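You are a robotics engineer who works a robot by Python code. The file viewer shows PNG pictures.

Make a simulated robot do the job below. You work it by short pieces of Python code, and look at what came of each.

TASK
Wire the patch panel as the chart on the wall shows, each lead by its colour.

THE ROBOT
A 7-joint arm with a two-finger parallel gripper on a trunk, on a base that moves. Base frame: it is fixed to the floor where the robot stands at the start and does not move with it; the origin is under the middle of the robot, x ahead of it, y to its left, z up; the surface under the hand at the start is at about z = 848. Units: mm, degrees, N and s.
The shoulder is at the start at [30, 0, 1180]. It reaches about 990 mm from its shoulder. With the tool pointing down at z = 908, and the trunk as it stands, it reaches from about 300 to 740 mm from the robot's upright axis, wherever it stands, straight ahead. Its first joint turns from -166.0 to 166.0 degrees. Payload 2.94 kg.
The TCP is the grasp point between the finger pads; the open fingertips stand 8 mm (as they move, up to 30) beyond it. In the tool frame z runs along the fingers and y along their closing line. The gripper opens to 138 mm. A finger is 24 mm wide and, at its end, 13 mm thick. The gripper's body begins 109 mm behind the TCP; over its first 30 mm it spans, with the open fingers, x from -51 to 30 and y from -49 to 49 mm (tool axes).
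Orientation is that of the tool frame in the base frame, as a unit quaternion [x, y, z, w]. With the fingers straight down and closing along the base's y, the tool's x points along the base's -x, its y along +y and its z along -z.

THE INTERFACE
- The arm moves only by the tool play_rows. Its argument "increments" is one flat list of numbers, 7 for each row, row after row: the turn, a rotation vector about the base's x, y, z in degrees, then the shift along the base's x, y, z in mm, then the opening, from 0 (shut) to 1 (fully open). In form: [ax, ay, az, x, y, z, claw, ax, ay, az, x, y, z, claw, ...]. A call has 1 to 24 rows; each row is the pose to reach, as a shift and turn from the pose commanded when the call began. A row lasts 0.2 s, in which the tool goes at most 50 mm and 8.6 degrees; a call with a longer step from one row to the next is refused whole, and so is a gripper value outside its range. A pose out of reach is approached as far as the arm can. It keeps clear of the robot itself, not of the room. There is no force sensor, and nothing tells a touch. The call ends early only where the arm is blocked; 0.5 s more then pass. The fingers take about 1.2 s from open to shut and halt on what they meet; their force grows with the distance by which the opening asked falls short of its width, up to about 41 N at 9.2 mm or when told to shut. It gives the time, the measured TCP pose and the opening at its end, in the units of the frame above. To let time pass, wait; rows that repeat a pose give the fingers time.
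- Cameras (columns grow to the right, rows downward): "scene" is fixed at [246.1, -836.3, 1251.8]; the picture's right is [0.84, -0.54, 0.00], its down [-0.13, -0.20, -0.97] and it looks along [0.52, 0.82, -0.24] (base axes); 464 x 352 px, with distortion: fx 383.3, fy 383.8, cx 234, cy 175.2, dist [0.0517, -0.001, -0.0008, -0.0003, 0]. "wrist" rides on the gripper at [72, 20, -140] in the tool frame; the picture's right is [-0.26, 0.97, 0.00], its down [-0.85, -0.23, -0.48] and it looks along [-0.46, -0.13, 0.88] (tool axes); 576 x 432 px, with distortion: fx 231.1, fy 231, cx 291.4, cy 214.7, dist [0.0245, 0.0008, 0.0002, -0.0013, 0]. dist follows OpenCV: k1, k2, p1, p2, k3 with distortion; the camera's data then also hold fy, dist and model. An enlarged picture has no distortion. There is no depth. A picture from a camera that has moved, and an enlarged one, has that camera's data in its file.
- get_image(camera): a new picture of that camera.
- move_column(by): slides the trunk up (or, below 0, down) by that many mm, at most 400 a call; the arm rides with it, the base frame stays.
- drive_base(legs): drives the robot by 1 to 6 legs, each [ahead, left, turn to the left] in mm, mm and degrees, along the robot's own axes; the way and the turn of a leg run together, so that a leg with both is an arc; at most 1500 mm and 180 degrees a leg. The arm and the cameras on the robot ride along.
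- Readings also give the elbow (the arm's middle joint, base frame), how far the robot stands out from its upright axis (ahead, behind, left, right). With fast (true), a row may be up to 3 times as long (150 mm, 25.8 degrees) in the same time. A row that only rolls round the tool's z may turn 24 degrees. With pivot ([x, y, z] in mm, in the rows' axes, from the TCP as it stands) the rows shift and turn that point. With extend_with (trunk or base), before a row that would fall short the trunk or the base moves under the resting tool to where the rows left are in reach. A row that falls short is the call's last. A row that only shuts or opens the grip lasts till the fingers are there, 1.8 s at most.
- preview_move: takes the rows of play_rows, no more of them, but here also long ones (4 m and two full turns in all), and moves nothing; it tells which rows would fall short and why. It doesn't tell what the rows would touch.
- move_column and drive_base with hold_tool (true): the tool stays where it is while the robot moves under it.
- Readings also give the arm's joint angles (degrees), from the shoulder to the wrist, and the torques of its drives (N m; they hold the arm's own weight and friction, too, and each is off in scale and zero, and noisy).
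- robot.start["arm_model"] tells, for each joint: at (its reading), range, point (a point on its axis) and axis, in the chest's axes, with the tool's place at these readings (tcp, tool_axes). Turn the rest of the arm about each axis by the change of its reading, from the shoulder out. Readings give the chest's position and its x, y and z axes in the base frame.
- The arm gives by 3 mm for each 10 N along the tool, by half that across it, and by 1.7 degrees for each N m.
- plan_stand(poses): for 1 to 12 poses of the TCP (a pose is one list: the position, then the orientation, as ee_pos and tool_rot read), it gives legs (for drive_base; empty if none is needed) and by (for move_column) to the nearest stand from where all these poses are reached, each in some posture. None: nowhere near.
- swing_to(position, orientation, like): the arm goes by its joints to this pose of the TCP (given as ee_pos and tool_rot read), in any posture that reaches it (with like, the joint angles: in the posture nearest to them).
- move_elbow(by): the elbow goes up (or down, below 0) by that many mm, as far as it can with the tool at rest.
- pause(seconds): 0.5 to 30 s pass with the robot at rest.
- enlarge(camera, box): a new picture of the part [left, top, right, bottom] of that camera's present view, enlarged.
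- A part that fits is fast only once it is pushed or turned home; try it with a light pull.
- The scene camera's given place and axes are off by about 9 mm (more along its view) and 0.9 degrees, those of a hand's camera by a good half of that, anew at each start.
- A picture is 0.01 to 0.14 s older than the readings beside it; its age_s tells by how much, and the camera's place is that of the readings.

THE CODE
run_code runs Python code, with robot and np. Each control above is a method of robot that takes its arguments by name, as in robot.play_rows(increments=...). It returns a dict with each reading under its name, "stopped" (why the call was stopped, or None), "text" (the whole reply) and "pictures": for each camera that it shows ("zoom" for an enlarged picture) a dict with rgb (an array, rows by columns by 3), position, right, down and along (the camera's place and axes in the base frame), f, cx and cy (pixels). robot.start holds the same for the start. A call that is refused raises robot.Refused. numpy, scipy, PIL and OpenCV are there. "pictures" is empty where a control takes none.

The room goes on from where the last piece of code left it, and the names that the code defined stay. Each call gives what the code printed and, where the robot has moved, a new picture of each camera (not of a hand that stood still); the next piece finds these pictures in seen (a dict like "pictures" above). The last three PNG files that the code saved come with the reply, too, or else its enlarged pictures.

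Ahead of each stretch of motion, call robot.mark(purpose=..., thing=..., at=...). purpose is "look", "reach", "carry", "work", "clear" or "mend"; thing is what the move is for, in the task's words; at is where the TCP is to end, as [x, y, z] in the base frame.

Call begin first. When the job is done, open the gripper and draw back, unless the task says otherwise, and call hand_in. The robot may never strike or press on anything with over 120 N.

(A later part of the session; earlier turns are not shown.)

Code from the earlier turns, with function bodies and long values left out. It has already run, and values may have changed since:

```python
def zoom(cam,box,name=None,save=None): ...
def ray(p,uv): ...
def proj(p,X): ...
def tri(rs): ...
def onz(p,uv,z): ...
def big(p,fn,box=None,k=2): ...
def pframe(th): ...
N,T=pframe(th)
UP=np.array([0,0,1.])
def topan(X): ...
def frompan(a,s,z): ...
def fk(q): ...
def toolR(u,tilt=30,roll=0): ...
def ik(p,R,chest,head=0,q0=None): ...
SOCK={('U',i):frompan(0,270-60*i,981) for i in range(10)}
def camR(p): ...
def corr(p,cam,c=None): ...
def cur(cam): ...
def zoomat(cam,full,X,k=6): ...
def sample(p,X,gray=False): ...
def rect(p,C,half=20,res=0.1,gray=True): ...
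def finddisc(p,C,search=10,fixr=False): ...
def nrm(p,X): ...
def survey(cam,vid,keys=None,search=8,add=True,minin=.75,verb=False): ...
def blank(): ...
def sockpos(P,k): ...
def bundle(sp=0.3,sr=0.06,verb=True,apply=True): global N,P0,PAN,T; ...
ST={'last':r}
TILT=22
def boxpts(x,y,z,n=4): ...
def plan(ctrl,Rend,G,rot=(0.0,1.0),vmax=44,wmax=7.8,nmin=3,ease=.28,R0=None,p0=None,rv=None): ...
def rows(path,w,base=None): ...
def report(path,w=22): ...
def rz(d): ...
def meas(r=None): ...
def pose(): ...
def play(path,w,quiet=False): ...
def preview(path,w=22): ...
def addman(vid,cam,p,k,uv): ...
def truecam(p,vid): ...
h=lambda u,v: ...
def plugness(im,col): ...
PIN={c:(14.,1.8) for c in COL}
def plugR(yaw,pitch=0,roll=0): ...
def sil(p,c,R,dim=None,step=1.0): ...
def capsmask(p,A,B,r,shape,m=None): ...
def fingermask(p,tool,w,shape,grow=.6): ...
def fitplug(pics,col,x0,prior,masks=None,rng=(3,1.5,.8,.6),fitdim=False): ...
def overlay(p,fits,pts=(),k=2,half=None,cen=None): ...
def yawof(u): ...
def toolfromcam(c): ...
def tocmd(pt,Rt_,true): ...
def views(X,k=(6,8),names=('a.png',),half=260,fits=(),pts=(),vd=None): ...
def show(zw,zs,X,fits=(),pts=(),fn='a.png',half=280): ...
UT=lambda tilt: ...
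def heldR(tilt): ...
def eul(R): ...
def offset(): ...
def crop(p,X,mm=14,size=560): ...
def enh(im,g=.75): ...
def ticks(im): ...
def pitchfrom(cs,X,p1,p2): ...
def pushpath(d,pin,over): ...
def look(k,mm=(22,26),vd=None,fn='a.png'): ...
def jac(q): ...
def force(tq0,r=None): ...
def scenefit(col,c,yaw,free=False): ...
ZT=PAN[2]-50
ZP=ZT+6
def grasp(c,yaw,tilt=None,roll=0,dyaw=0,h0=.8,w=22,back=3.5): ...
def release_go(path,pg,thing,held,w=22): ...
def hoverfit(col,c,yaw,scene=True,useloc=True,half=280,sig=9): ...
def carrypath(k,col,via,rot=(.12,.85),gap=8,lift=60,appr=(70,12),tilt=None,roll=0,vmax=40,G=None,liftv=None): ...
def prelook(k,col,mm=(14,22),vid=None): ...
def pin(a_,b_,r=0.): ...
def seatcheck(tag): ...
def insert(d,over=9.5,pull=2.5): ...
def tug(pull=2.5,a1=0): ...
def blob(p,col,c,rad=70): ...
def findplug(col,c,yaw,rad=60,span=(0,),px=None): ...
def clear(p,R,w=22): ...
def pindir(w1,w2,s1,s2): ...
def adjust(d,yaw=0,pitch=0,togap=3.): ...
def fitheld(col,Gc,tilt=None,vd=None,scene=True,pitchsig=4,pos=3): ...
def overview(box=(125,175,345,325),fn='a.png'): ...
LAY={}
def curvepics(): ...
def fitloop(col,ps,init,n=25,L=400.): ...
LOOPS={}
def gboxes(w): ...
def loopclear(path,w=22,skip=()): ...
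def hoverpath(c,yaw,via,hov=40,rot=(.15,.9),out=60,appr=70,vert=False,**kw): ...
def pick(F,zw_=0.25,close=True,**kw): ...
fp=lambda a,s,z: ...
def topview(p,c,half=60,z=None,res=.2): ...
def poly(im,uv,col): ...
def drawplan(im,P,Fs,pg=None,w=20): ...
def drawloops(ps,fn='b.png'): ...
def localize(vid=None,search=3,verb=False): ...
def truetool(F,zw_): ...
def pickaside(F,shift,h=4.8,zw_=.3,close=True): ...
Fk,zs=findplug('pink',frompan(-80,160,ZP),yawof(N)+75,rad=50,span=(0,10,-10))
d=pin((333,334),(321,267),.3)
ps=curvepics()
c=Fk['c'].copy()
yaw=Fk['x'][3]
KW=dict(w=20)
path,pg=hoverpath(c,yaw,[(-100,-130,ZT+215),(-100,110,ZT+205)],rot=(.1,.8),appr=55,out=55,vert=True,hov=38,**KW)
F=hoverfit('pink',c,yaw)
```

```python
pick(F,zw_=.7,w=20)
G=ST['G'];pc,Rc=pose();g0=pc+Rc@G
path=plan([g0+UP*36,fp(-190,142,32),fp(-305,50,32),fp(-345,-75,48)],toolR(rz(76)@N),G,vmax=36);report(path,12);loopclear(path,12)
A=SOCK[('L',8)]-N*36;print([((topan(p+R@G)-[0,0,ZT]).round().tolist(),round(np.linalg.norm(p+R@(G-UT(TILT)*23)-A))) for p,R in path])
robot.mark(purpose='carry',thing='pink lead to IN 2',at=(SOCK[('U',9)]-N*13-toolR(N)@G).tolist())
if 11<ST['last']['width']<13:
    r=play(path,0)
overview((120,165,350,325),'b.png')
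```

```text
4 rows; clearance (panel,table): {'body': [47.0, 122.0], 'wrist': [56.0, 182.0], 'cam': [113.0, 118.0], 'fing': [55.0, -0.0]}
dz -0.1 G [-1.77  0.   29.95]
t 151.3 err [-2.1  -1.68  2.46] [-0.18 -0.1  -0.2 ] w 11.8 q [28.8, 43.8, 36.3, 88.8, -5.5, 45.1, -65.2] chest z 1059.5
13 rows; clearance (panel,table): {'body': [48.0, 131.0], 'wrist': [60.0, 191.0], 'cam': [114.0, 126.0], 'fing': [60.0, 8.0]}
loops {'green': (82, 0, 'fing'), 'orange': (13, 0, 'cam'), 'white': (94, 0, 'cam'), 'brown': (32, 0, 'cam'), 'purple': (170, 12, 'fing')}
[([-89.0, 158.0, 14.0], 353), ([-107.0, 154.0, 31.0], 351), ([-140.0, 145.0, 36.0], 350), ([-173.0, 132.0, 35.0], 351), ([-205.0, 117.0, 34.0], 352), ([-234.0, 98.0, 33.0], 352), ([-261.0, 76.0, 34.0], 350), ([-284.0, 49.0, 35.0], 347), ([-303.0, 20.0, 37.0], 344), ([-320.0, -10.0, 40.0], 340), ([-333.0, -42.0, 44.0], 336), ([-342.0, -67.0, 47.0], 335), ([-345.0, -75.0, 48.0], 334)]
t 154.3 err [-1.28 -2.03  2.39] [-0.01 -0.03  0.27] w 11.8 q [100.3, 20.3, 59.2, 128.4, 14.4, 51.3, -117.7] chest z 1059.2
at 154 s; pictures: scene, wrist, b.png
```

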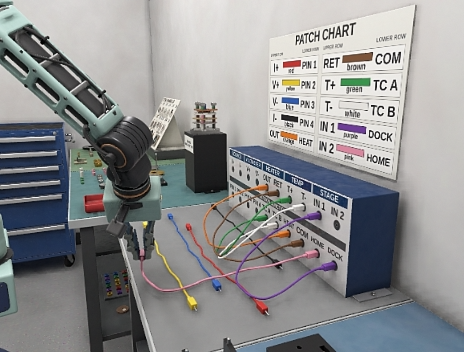

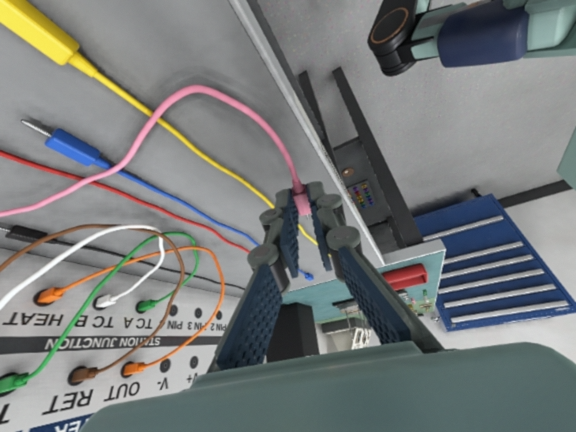

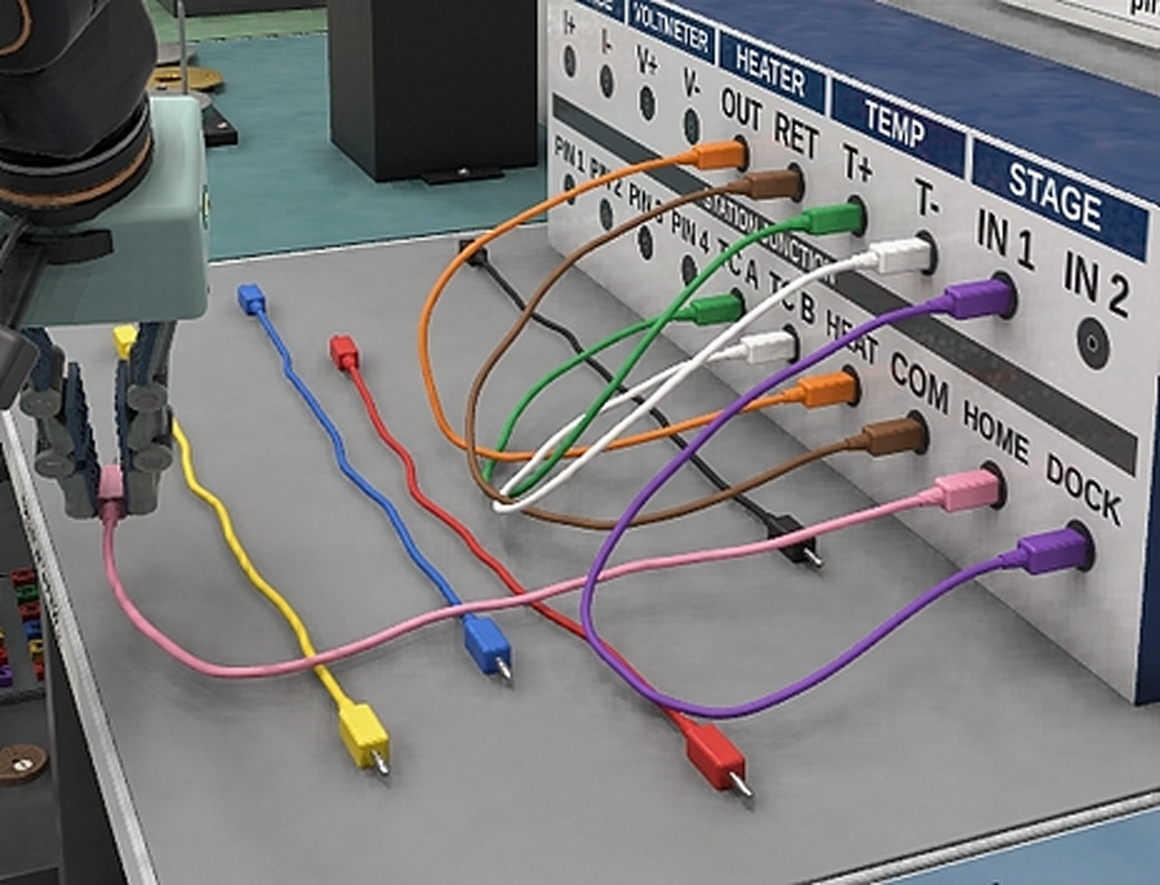

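```python
OFFI=np.array([-.6,-1.8,1.2])
path=carrypath(('U',9),'pink',[(-290,-190,ZT+155),(-190,-268,ZT+165)],appr=(70,6),rot=(0.03,.75),liftv=(8,-25,55),vmax=40);loopclear(path,12)
r=play(path,0);prelook(('U',9),'pink',vid='w16')
overview((120,165,350,325),'b.png')
```

```text
16 rows; clearance (panel,table): {'body': [90.0, 161.0], 'wrist': [160.0, 215.0], 'cam': [166.0, 147.0], 'fing': [25.0, 50.0]}
[[-344.0, -79.0, 56.0], [-338.0, -94.0, 80.0], [-327.0, -117.0, 105.0], [-315.0, -138.0, 121.0], [-302.0, -158.0, 133.0], [-288.0, -177.0, 142.0], [-273.0, -195.0, 149.0], [-256.0, -212.0, 154.0], [-236.0, -228.0, 158.0], [-213.0, -243.0, 159.0], [-183.0, -256.0, 157.0], [-146.0, -264.0, 151.0], [-109.0, -267.0, 144.0], [-72.0, -268.0, 138.0], [-44.0, -268.0, 135.0], [-35.0, -268.0, 134.0]]
loops {'green': (144, 14, 'fing'), 'orange': (161, 0, 'tip'), 'white': (85, 15, 'fing'), 'brown': (125, 15, 'tip'), 'purple': (36, 15, 'fing')}
t 157.8 err [ 0.61 -3.12  1.23] [ 0.   -0.12 -0.17] w 11.8 q [56.4, 38.3, 32.4, 72.3, -13.3, 53.7, -17.5] chest z 1059.1
localized with 9 d [ 0.42  0.12  1.61  0.03 -0.02 -0.  ] rms 0.33
held pink G [-0.94  0.48 30.8 ] rot [ 0.1   0.17 -0.07] [(22, 76), (6, 76)] 0.24
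apex by body fit [-8.   -0.45  0.13] px [[287. 331.]] [[326. 274.]]
tool-cmd [ 0.17 -2.93  2.25] [ 0.09 -0.19 -0.  ]
at 158 s; pictures: scene, wrist, a.png, b.png
```

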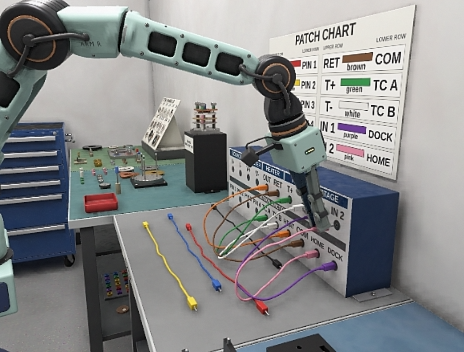

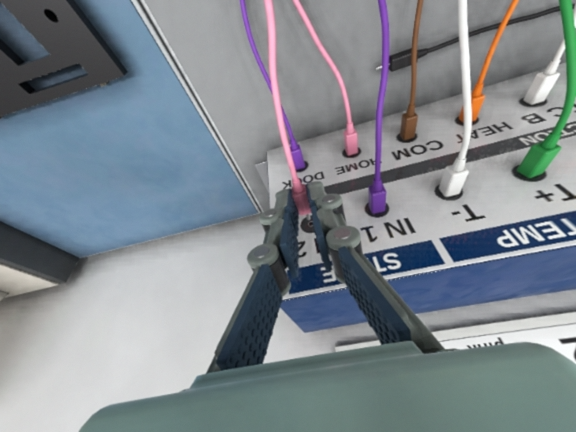

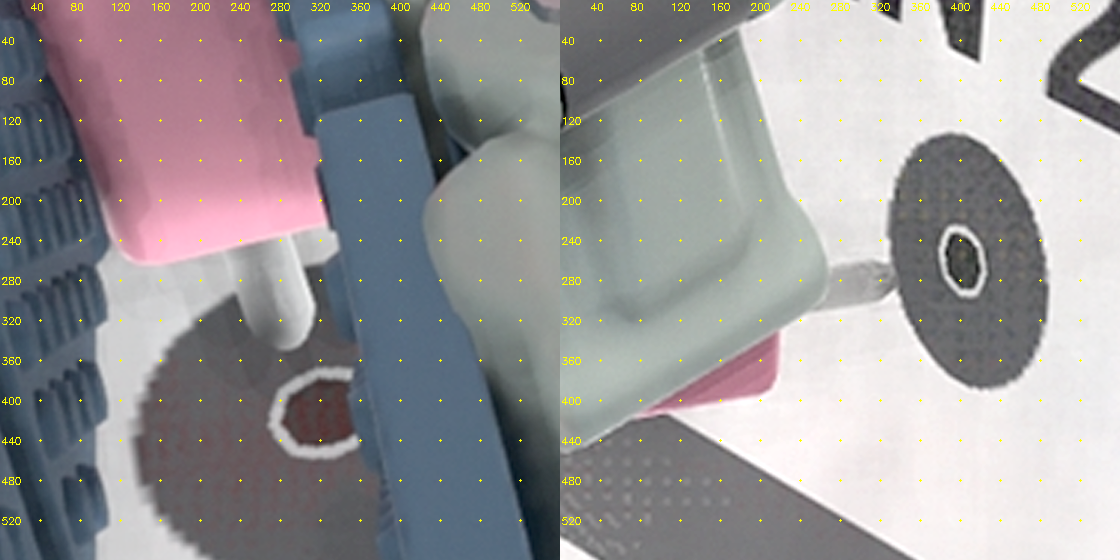

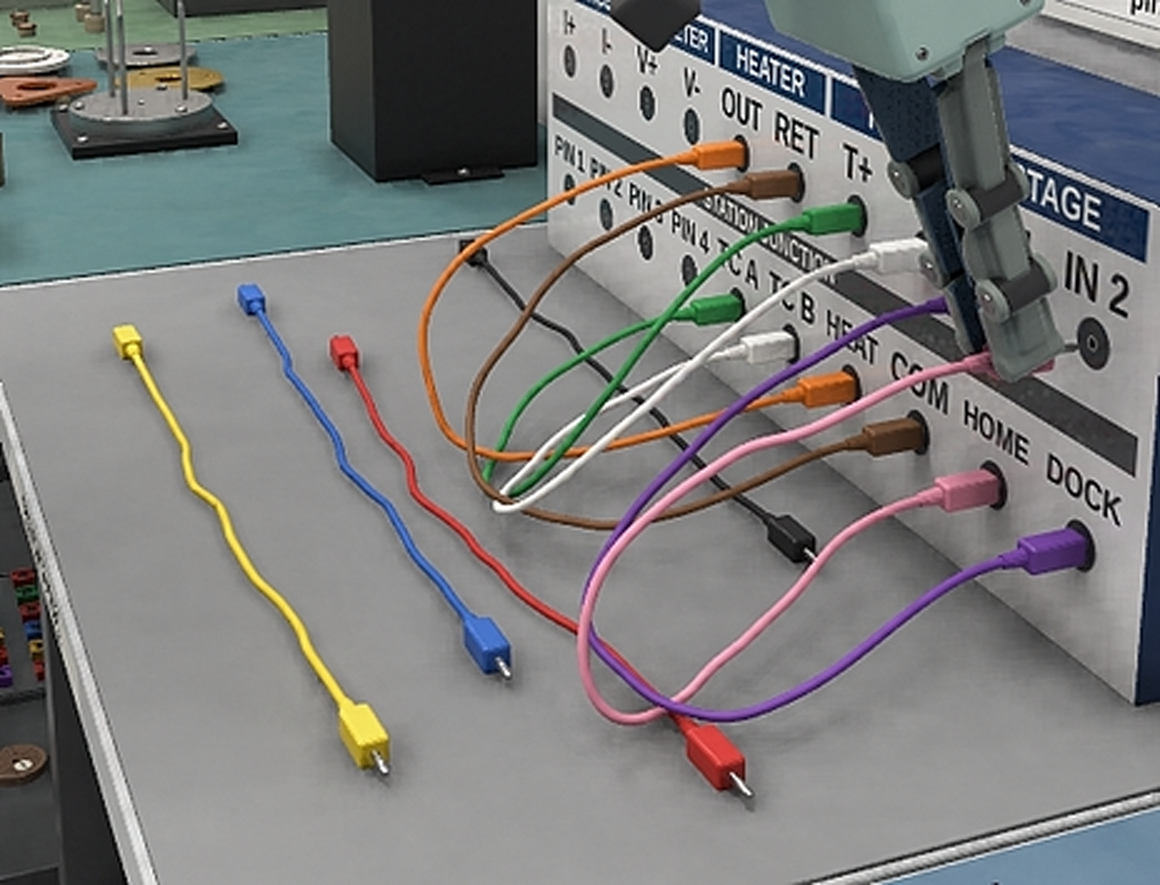

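```python
d=pin((288,340),(333,279),.3)
if np.abs(d[1:]).max()<3: insert(d)
ps=curvepics()
LOOPS['pink']=fitloop('pink',ps,[(-100,-225,35),(-160,-245,8),(-200,-255,30),(-180,-262,80),(-110,-268,118)])
LOOPS['purple']=fitloop('purple',ps,[tuple(topan(x)-[0,0,ZT]) for x in LOOPS['purple'][4:-4:3]]);drawloops(ps)
for k in [('black','L'),('black','R'),('red','L'),('red','R'),('blue','L'),('blue','R'),('yellow','L'),('yellow','R')]:
    if k!=('black','L'): LAY[k],zs=findplug(k[0],LAY[k]['c'],LAY[k]['x'][3],rad=25)
# the black box beside the panel
zz=corr(zoom('scene',[165,95,245,200]),'scene');big(zz,'c.png')
```

```text
apex-socket [-6.91 -0.55 -0.21] miss 0.23 in tool [-26.42   0.43  41.38]
t 159.4 err [-8.13 -1.32  2.32] [0.41 0.9  0.01] w 11.8 q [52.4, 42.8, 30.9, 64.0, -14.7, 58.2, -16.7] chest z 1059.9
localized with 8 d [-1.1  -0.88  0.52 -0.01 -0.   -0.1 ] rms 0.39
held pink G [-1.23  0.44 30.89] rot [-0.03  1.6  -0.04] [(23, 76), (4, 76)] 0.37
pressed face by apex [ 0.35  0.15 -0.25] face by body [0.07 0.12 0.6 ] force [11.76 -0.03 -1.31]
t 160.0 err [ 2.79 -3.33  0.52] [-0.17 -0.56 -0.08] w 11.8 q [53.8, 40.9, 31.4, 67.6, -14.0, 54.9, -16.9] chest z 1060.3
localized with 8 d [ 0.52 -0.06  0.7   0.1   0.12 -0.  ] rms 0.42
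held pink G [-1.28  0.44 30.84] rot [-0.04  0.79 -0.05] [(22, 76), (4, 76)] 0.31
pulled face by apex [0.03 0.03 0.01] face by body [-0.24  0.02  0.41] force [-3.62  0.68 -0.88]
HOLDS
localized with 8 d [ 0.52 -0.05  0.7   0.1   0.12 -0.  ] rms 0.42
black [ -59.69 -144.75  855.56] yaw to N -89.1 0.54 [(60, 76)]
red [-183.77  152.8   855.56] yaw to N 85.6 0.16 [(65, 76)]
red [-167.53 -287.15  855.56] yaw to N -88.1 0.19 [(64, 76)]
blue [-212.03  260.5   855.56] yaw to N 89.4 0.22 [(59, 76)]
blue [-217.25 -180.38  855.56] yaw to N -91.1 0.59 [(57, 76)]
yellow [-293.77  215.98  855.56] yaw to N 91.7 0.25 [(67, 76)]
yellow [-281.41 -226.32  855.56] yaw to N -88.3 0.34 [(64, 76)]
at 160 s; pictures: scene, wrist, a.png, b.png, c.png
```

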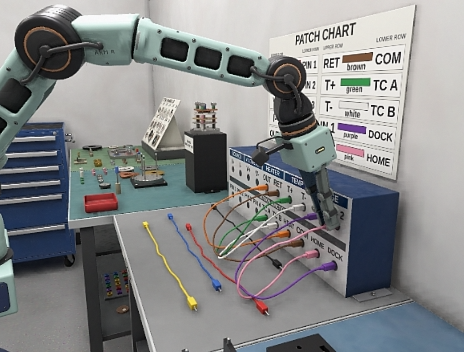

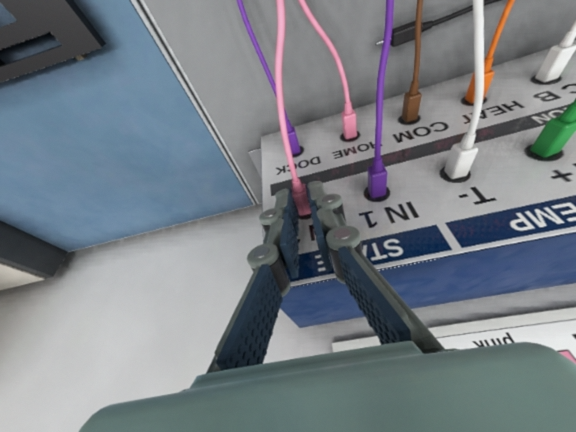

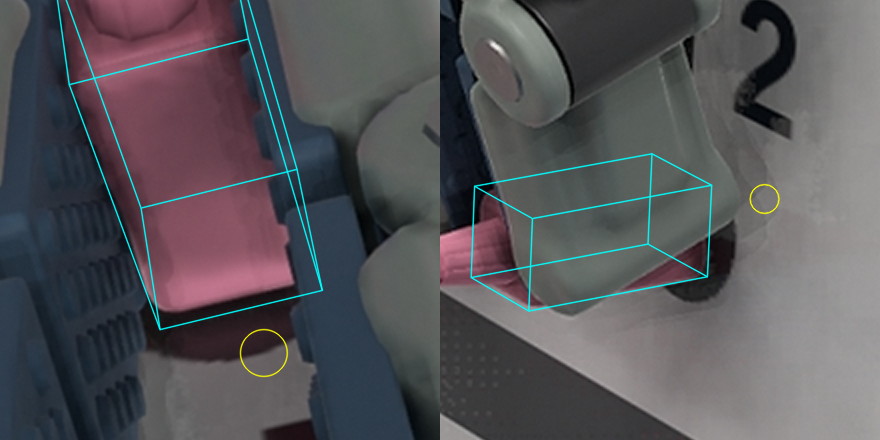

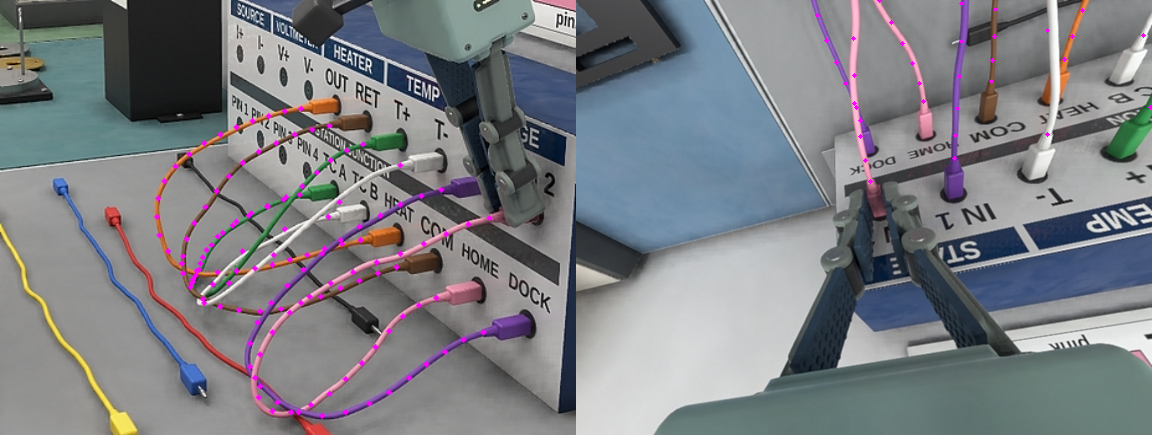

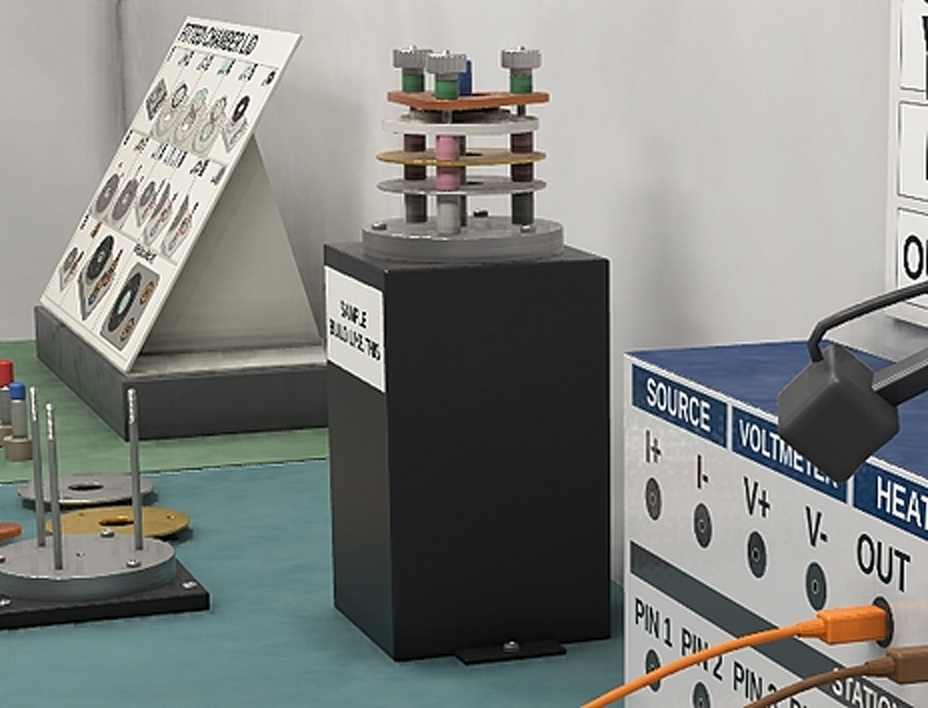

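```python
for uv in[(395,660),(608,637),(335,605),(205,605)]: print(topan(onz(zz,h(*uv),ZT)).round())
c=frompan(-57.4,297,ZP);yaw=yawof(T);KW=dict(w=20)
path,pg=hoverpath(c,yaw,[(-110,-170,ZT+220),(-120,190,ZT+215)],rot=(.1,.75),appr=60,out=55,vert=False,hov=38,**KW);preview(path)
print({k:np.round(v,1).tolist() for k,v in clear(*grasp(c,yaw),20).items()})
```

```text
[-62. 503. 850.]
[ 66. 503. 850.]
[-62. 632. 850.]
[-135.  662.  850.]
20 rows; clearance (panel,table): {'body': [9.0, 158.0], 'wrist': [20.0, 218.0], 'cam': [53.0, 153.0], 'fing': [11.0, 35.0]}
[[-22.0, -267.0, 143.0], [-38.0, -256.0, 169.0], [-60.0, -227.0, 191.0], [-77.0, -189.0, 202.0], [-89.0, -152.0, 208.0], [-97.0, -118.0, 212.0], [-103.0, -86.0, 214.0], [-107.0, -56.0, 214.0], [-109.0, -25.0, 214.0], [-111.0, 5.0, 213.0], [-111.0, 36.0, 210.0], [-111.0, 69.0, 206.0], [-108.0, 105.0, 199.0], [-103.0, 144.0, 187.0], [-95.0, 182.0, 169.0], [-83.0, 215.0, 144.0], [-71.0, 243.0, 113.0], [-61.0, 265.0, 78.0], [-57.0, 279.0, 49.0], [-57.0, 283.0, 40.0]]
loops {'green': (89, 4, 'tip'), 'orange': (74, 9, 'tip'), 'white': (73, 0, 'tip'), 'brown': (83, 7, 'tip'), 'purple': (55, 0, 'tip'), 'pink': (58, 0, 'tip')}
loops {'green': (128, 0, 'cam'), 'orange': (96, 0, 'cam'), 'white': (182, 0, 'cam'), 'brown': (152, 0, 'cam'), 'purple': (326, 0, 'cam'), 'pink': (349, 0, 'cam')}
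every row is in reach
{'body': [9.4, 123.5], 'wrist': [13.4, 183.5], 'cam': [53.4, 119.1], 'fing': [23.4, 0.8]}
at 160 s; pictures: scene, wrist
```

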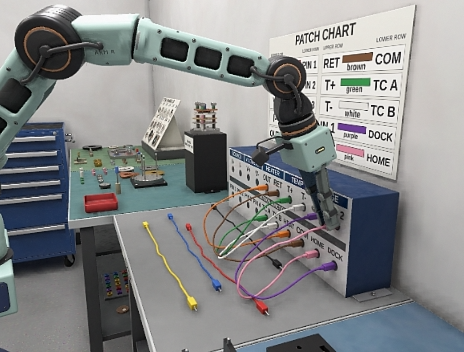

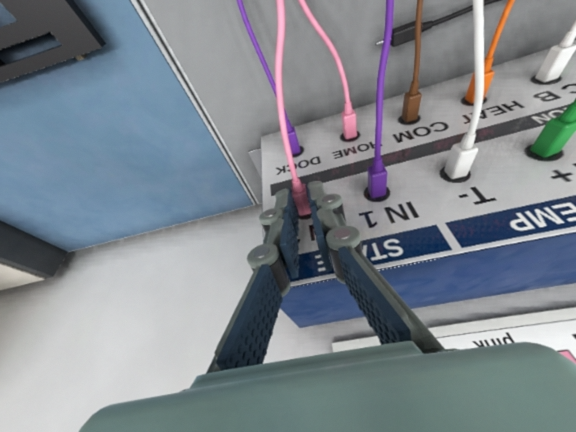

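```python
KW=dict(w=20,roll=-2)
path,pg=hoverpath(c,yaw,[(-110,-170,ZT+220),(-125,190,ZT+215)],rot=(.1,.75),appr=60,out=55,vert=False,hov=38,**KW)
r=release_go(path,pg,'black lead','pink lead',w=20)
F=hoverfit('black',c,yaw)
```

```text
20 rows; clearance (panel,table): {'body': [14.0, 157.0], 'wrist': [27.0, 217.0], 'cam': [58.0, 153.0], 'fing': [11.0, 35.0]}
[[-22.0, -267.0, 143.0], [-38.0, -256.0, 169.0], [-60.0, -227.0, 191.0], [-78.0, -189.0, 202.0], [-90.0, -152.0, 208.0], [-98.0, -118.0, 212.0], [-104.0, -86.0, 214.0], [-108.0, -56.0, 214.0], [-111.0, -26.0, 214.0], [-113.0, 5.0, 213.0], [-114.0, 36.0, 210.0], [-114.0, 69.0, 206.0], [-112.0, 104.0, 199.0], [-107.0, 144.0, 187.0], [-98.0, 182.0, 169.0], [-87.0, 215.0, 144.0], [-74.0, 243.0, 114.0], [-64.0, 265.0, 79.0], [-59.0, 279.0, 50.0], [-58.0, 283.0, 40.0]]
loops {'green': (89, 4, 'tip'), 'orange': (75, 9, 'tip'), 'white': (73, 0, 'tip'), 'brown': (84, 7, 'tip'), 'purple': (55, 0, 'tip'), 'pink': (58, 0, 'tip')}
loops {'green': (129, 0, 'cam'), 'orange': (96, 0, 'cam'), 'white': (182, 0, 'cam'), 'brown': (152, 0, 'cam'), 'purple': (326, 0, 'cam'), 'pink': (350, 0, 'cam')}
t 165.0 err [0.33 0.49 2.61] [ 0.08  0.29 -0.3 ] w 19.6 q [18.2, 56.1, 49.4, 66.5, -22.2, 60.1, -59.5] chest z 1058.6
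localized with 5 d [-0.1   1.33  2.17  0.02  0.13  0.06] rms 0.62
black wrist [-56.29 297.57 855.56] yaw 91.6 [(62, 76)] 0.96 free z 9.1
  both [-56.74 298.27 854.98] [(55, 76), (45, 76)] 0.94
  tool-cmd [-1.12  0.77  2.69] [ 0.25  0.22 -0.1 ]
at 165 s; pictures: scene, wrist, a.png
```

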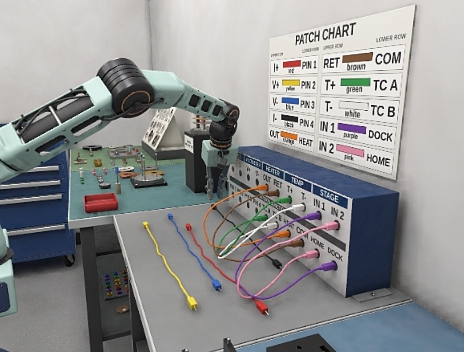

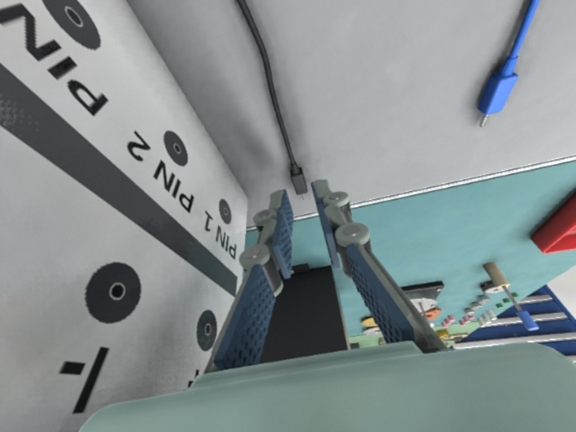

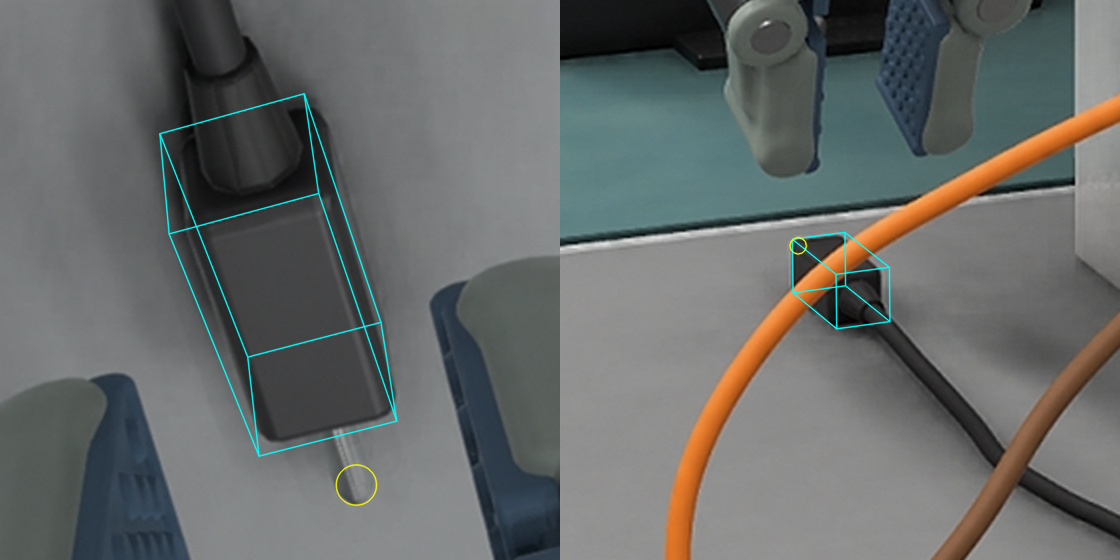

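```python
_pl=plugness
def plugness(im,col):
    if col=='black':
        l=im.astype(np.float32).mean(2);ch=im.max(2).astype(np.float32)-im.min(2)
        return np.clip((BK[0]-l)/BK[1],0,1)*(ch<22)
    return _pl(im,col)
BK=(92,22)
full,zw,zs=views(F['c'],vd=localize());g=zw['rgb'].mean(2);uv=proj(zw,F['c'])[0].astype(int);print(g[uv[1],uv[0]-60:uv[0]+61:5].round())
F=hoverfit('black',F['c'],yawof(T))
```

```text
localized with 5 d [-0.11  1.32  2.17  0.02  0.13  0.06] rms 0.61
[105.  99.  93.  72.  50.  41.  48.  67.  68.  68.  69.  71.  69.  70.  70.  71.  70.  71.  83.  59.  51.  83.  97. 103. 109.]
localized with 5 d [-0.11  1.32  2.17  0.02  0.13  0.06] rms 0.6
black wrist [-56.18 297.52 855.56] yaw 92.9 [(59, 76)] 0.84 free z 9.3
  both [-55.98 299.39 853.72] [(62, 76), (37, 76)] 0.87
  tool-cmd [-1.13  0.77  2.7 ] [ 0.25  0.21 -0.1 ]
at 165 s; pictures: a.png
```

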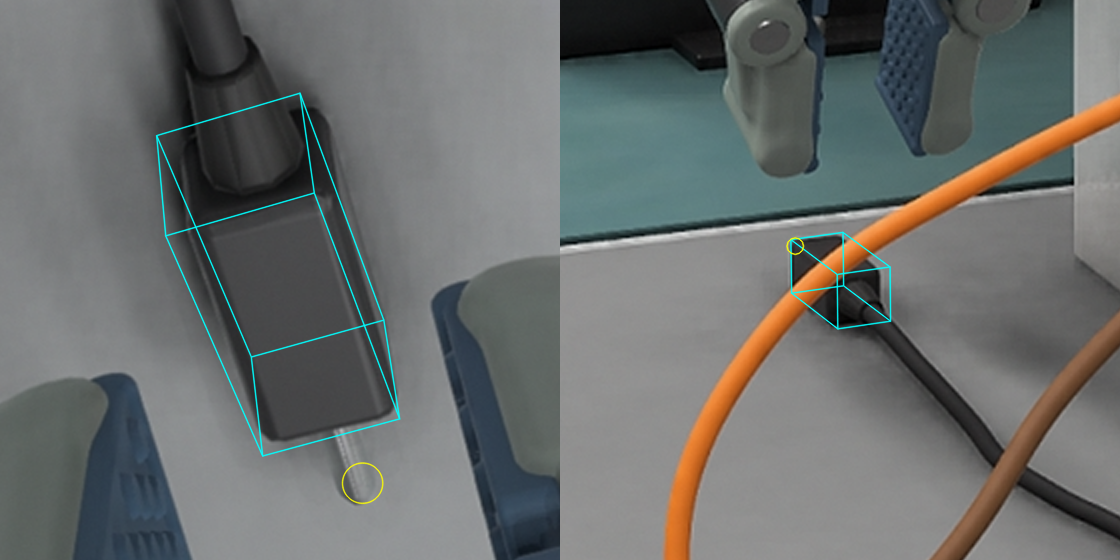

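```python
plugness=_pl
def manual(F,tipxy,tailxy,half=280):
    full,zw,zs=views(F['c0'],vd=localize());c0=((proj(zw,F['c'])[0]+.5)*2-.5).round()
    cv=lambda uv:(np.array(uv,float)-half+c0+.5)/2-.5
    a=onz(zw,cv(tipxy),ZP);b=onz(zw,cv(tailxy),ZP);u=(a-b)/np.linalg.norm(a-b);print('length',np.linalg.norm(a-b))
    Fn=dict(F);Fn['c']=a-u*(13+PIN[F['col']][0]-.3);Fn['x']=np.r_[Fn['c'],yawof(u),0,0];Fn['R']=plugR(yawof(u));print(topan(Fn['c']),yawof(u)-yawof(N))
    show(zw,zs,Fn['c'],[Fn]);return Fn
F['c0']=F['c'];Fm=manual(F,(358,497),(218,54))
```

```text
localized with 5 d [-0.11  1.32  2.17  0.02  0.13  0.06] rms 0.62
length 50.011454137965195
[-56.87 297.7  855.56] 89.71742781499788
at 165 s; pictures: a.png
```

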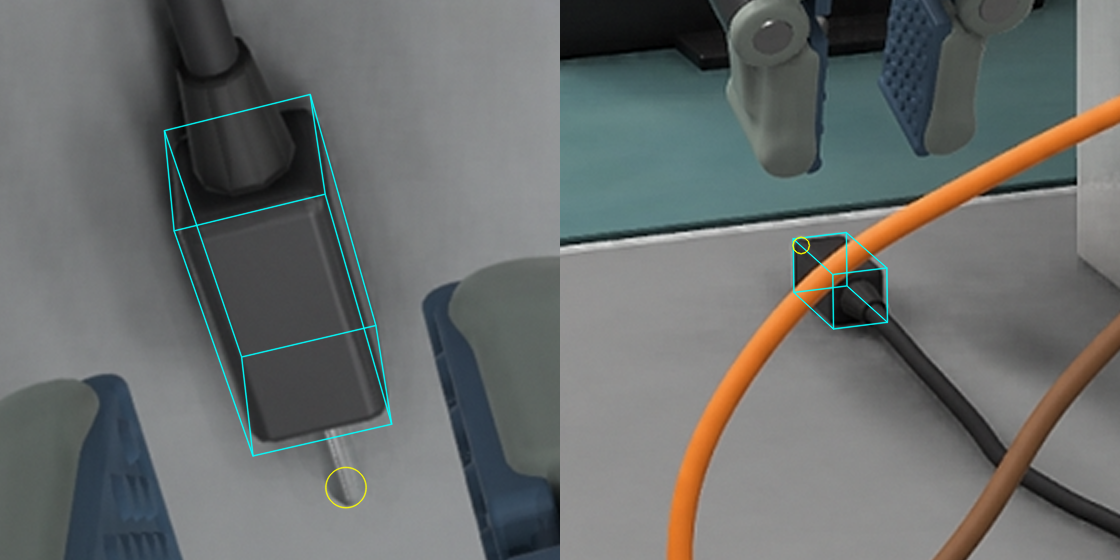

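```python
pick(Fm,zw_=.8,w=20,roll=-2)
G=ST['G'];pc,Rc=pose();g0=pc+Rc@G
path=plan([g0+UP*70-N*6+T*8,fp(-78,335,260),fp(-115,345,320),fp(-295,358,245)],toolR(rz(95)@N),G,vmax=36);report(path,12)
print([(topan(p+R@G)-[0,0,ZT]).round().tolist() for p,R in path]);preview(path,0)
robot.mark(purpose='carry',thing='black lead to I-',at=(SOCK[('U',1)]-N*13-toolR(N)@G).tolist())
if 11<ST['last']['width']<13:
    r=play(path,0)
overview((110,120,330,290),'b.png')
```

```text
4 rows; clearance (panel,table): {'body': [13.0, 120.0], 'wrist': [19.0, 180.0], 'cam': [57.0, 117.0], 'fing': [23.0, -2.0]}
dz -0.34 G [-1.5   0.   30.64]
t 166.7 err [-0.41 -0.47  1.34] [ 0.09 -0.16 -0.  ] w 12.0 q [16.3, 58.9, 47.6, 67.0, -23.5, 56.1, -59.1] chest z 1058.6
16 rows; clearance (panel,table): {'body': [13.0, 129.0], 'wrist': [20.0, 189.0], 'cam': [57.0, 125.0], 'fing': [28.0, 7.0]}
[[-56.0, 298.0, 12.0], [-59.0, 301.0, 38.0], [-62.0, 306.0, 72.0], [-65.0, 311.0, 106.0], [-69.0, 316.0, 140.0], [-74.0, 321.0, 174.0], [-79.0, 327.0, 208.0], [-86.0, 332.0, 242.0], [-100.0, 338.0, 273.0], [-130.0, 343.0, 288.0], [-164.0, 347.0, 288.0], [-198.0, 350.0, 280.0], [-231.0, 353.0, 270.0], [-263.0, 356.0, 258.0], [-287.0, 357.0, 248.0], [-295.0, 358.0, 245.0]]
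every row is in reach
t 170.4 err [-0.73 -1.63  1.26] [-0.06  0.07  0.18] w 12.0 q [39.2, 22.0, 74.6, 95.3, 3.4, 60.4, -55.7] chest z 1059.3
at 170 s; pictures: scene, wrist, b.png
```

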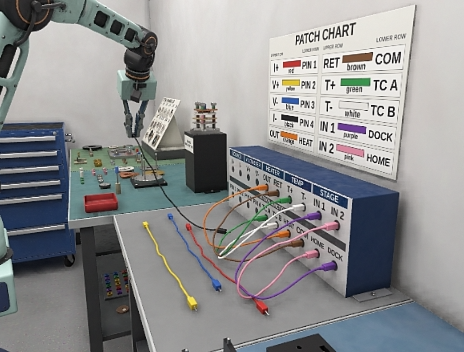

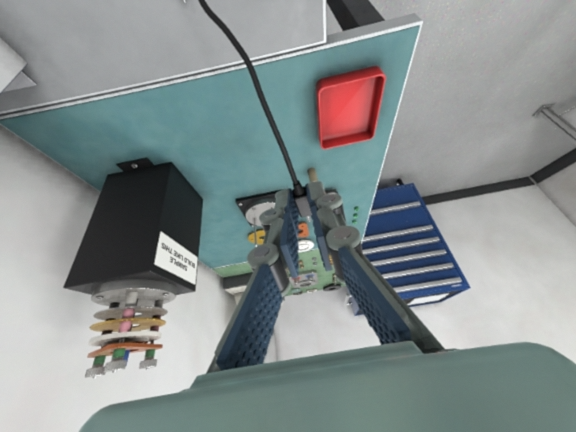

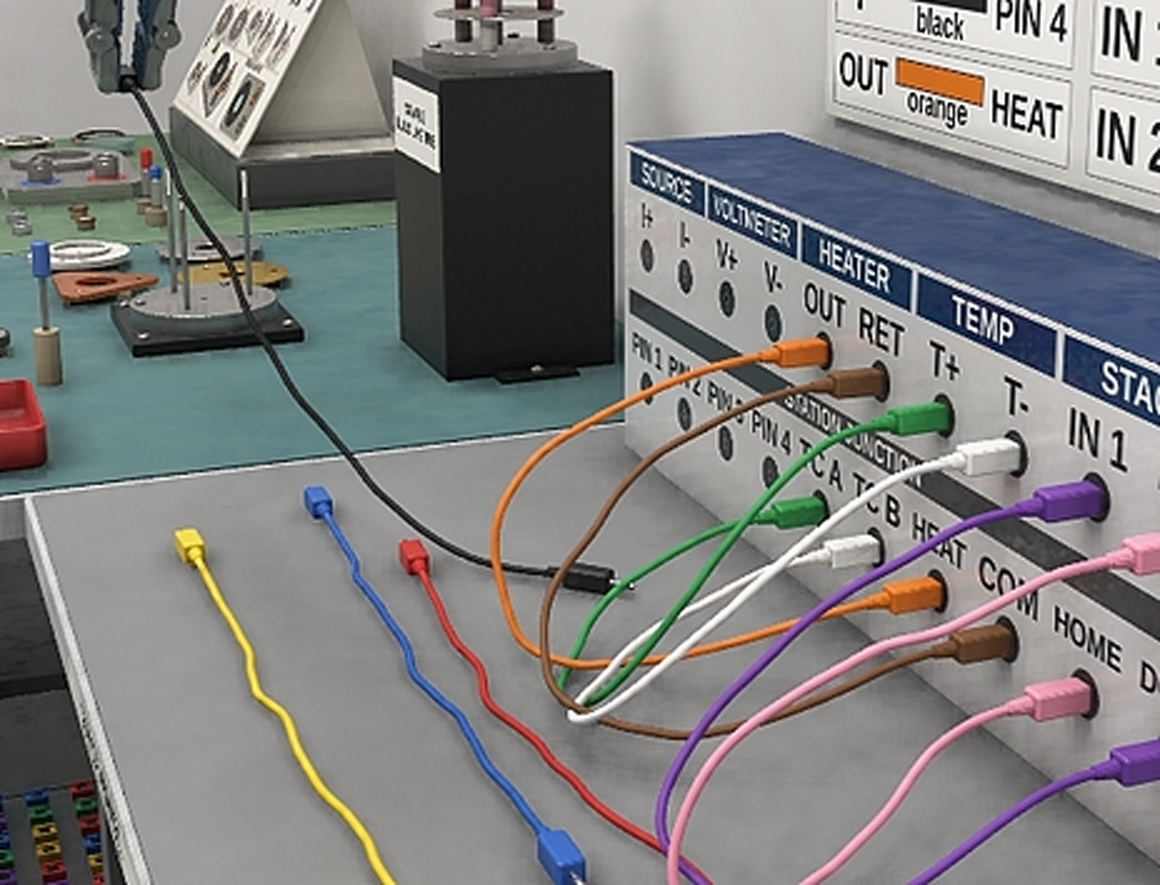

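```python
z=corr(zoom('scene',[200,212,250,250]),'scene');big(z,'a.png')
```

```text
at 171 s; pictures: a.png
```

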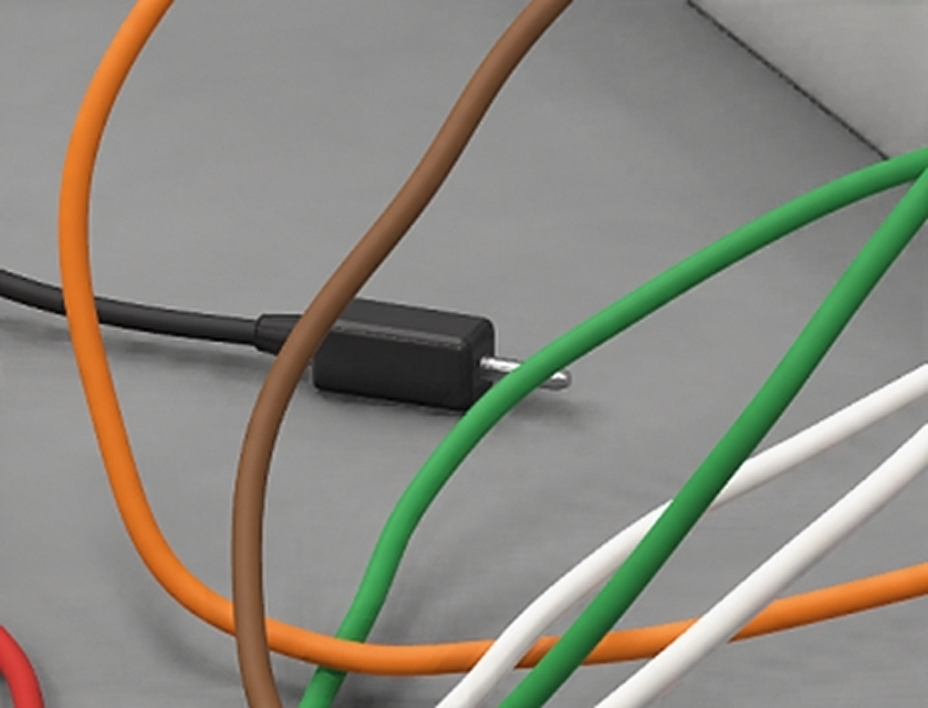

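```python
def axisfit(p,tip,tail,col):
    a=onz(p,tip,ZP);b=onz(p,tail,ZP);u=(a-b)/np.linalg.norm(a-b);c=a-u*(13+PIN[col][0]);print(col,topan(c),'yaw',yawof(u)-yawof(N),'len',np.linalg.norm(a-b));return c,yawof(u)
c,yaw=axisfit(z,h(570,380),h(256,331),'black');loopclear([grasp(c,yaw)],20)
OFFI=np.array([-1.,-.8,1.2])
path=carrypath(('U',1),'black',[(-215,245,ZT+195)],appr=(85,15),rot=(0.02,.75),liftv=(12,-30,-5),vmax=40);loopclear(path,12)
blank()
```

```text
black [-107.01   87.67  855.56] yaw -44.36232380094624 len 51.167679923313884
loops {'green': (37, 0, 'tip'), 'orange': (50, 0, 'fing'), 'white': (105, 0, 'fing'), 'brown': (97, 0, 'fing'), 'purple': (261, 0, 'fing'), 'pink': (283, 0, 'fing')}
17 rows; clearance (panel,table): {'body': [90.0, 252.0], 'wrist': [161.0, 312.0], 'cam': [166.0, 248.0], 'fing': [25.0, 129.0]}
[[-291.0, 349.0, 243.0], [-280.0, 331.0, 237.0], [-268.0, 314.0, 230.0], [-256.0, 301.0, 223.0], [-245.0, 289.0, 216.0], [-235.0, 279.0, 210.0], [-224.0, 269.0, 204.0], [-212.0, 260.0, 197.0], [-201.0, 252.0, 191.0], [-188.0, 244.0, 184.0], [-174.0, 237.0, 177.0], [-158.0, 230.0, 170.0], [-138.0, 223.0, 162.0], [-109.0, 217.0, 151.0], [-72.0, 212.0, 141.0], [-44.0, 211.0, 136.0], [-34.0, 211.0, 134.0]]
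loops {'green': (179, 16, 'tip'), 'orange': (151, 16, 'fing'), 'white': (234, 16, 'tip'), 'brown': (208, 15, 'fing'), 'purple': (383, 15, 'fing'), 'pink': (404, 16, 'fing')}
at 171 s; pictures: n.png
```

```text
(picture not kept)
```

```python
r=play(path,0);prelook(('U',1),'black',vid='w17')
overview((130,150,310,290),'b.png')
```

```text
t 174.6 err [ 1.59 -1.19  1.8 ] [-0.14  0.02  0.04] w 12.0 q [10.1, 35.9, 36.4, 77.6, -37.2, 56.6, 43.9] chest z 1058.9
localized with 15 d [ 0.39  0.67  1.01  0.09  0.01 -0.06] rms 0.62
held black G [-2.73  0.58 30.56] rot [ 0.03  0.1  -0.04] [(6, 76), (11, 76)] 0.27
apex by body fit [-6.47 -0.1   2.3 ] px [[306. 381.]] [[345. 246.]]
tool-cmd [-0.22 -1.67  2.83] [-0.18 -0.2   0.04]
at 175 s; pictures: scene, wrist, a.png, b.png
```

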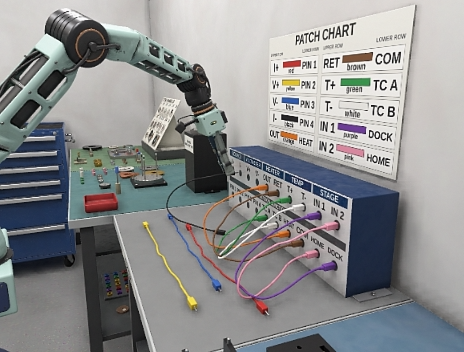

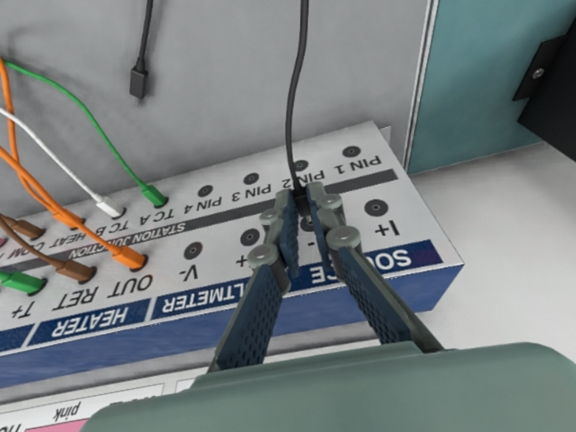

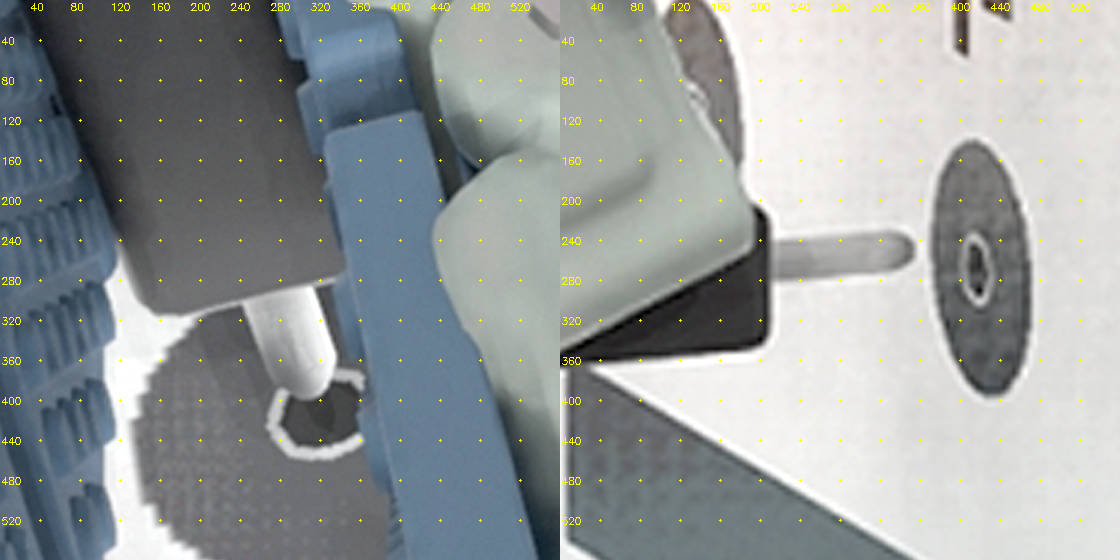

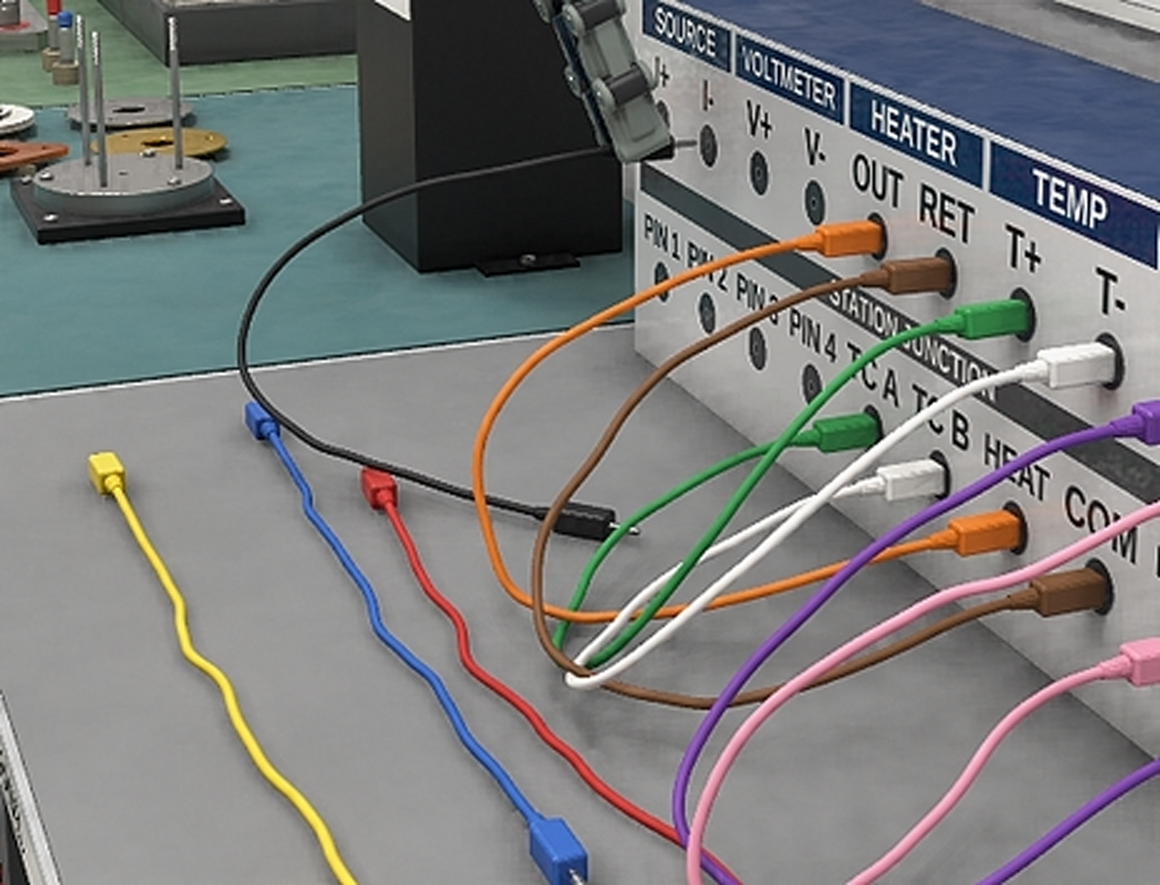

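```python
d=pin((308,391),(353,248),.3)
if np.abs(d[1:]).max()<3: insert(d)
z=corr(zoom('scene',[200,212,250,250]),'scene');big(z,'b.png')
```

```text
apex-socket [-5.45 -0.15  2.21] miss 0.17 in tool [-28.23   0.54  40.92]
t 176.6 err [-8.73  0.65  2.21] [-0.05  0.83 -0.08] w 12.0 q [8.7, 40.1, 35.7, 70.7, -37.0, 59.7, 41.4] chest z 1059.9
localized with 14 d [-0.01 -0.32  0.55  0.04  0.03 -0.02] rms 0.41
held black G [-5.29  0.83 31.57] rot [ 0.    0.25 -0.01] [(0, 76), (13, 76)] 0.72
pressed face by apex [ 0.55  0.08 -0.36] face by body [ 2.78  0.39 -0.07] force [12.15  1.06 -1.17]
t 177.3 err [ 1.88 -1.16  1.51] [ 0.04 -0.69 -0.03] w 12.0 q [9.3, 38.2, 35.5, 74.0, -37.4, 56.8, 42.5] chest z 1060.6
localized with 14 d [ 0.22  0.61  0.1   0.04  0.04 -0.04] rms 0.39
held black G [-4.77 -0.8  30.92] rot [-0.    0.27 -0.  ] [(1, 76), (15, 76)] 0.69
pulled face by apex [ 0.55  0.1  -0.19] face by body [ 2.06 -1.26  0.24] force [-4.38 -1.35 -0.9 ]
HOLDS
at 177 s; pictures: scene, wrist, a.png, b.png
```

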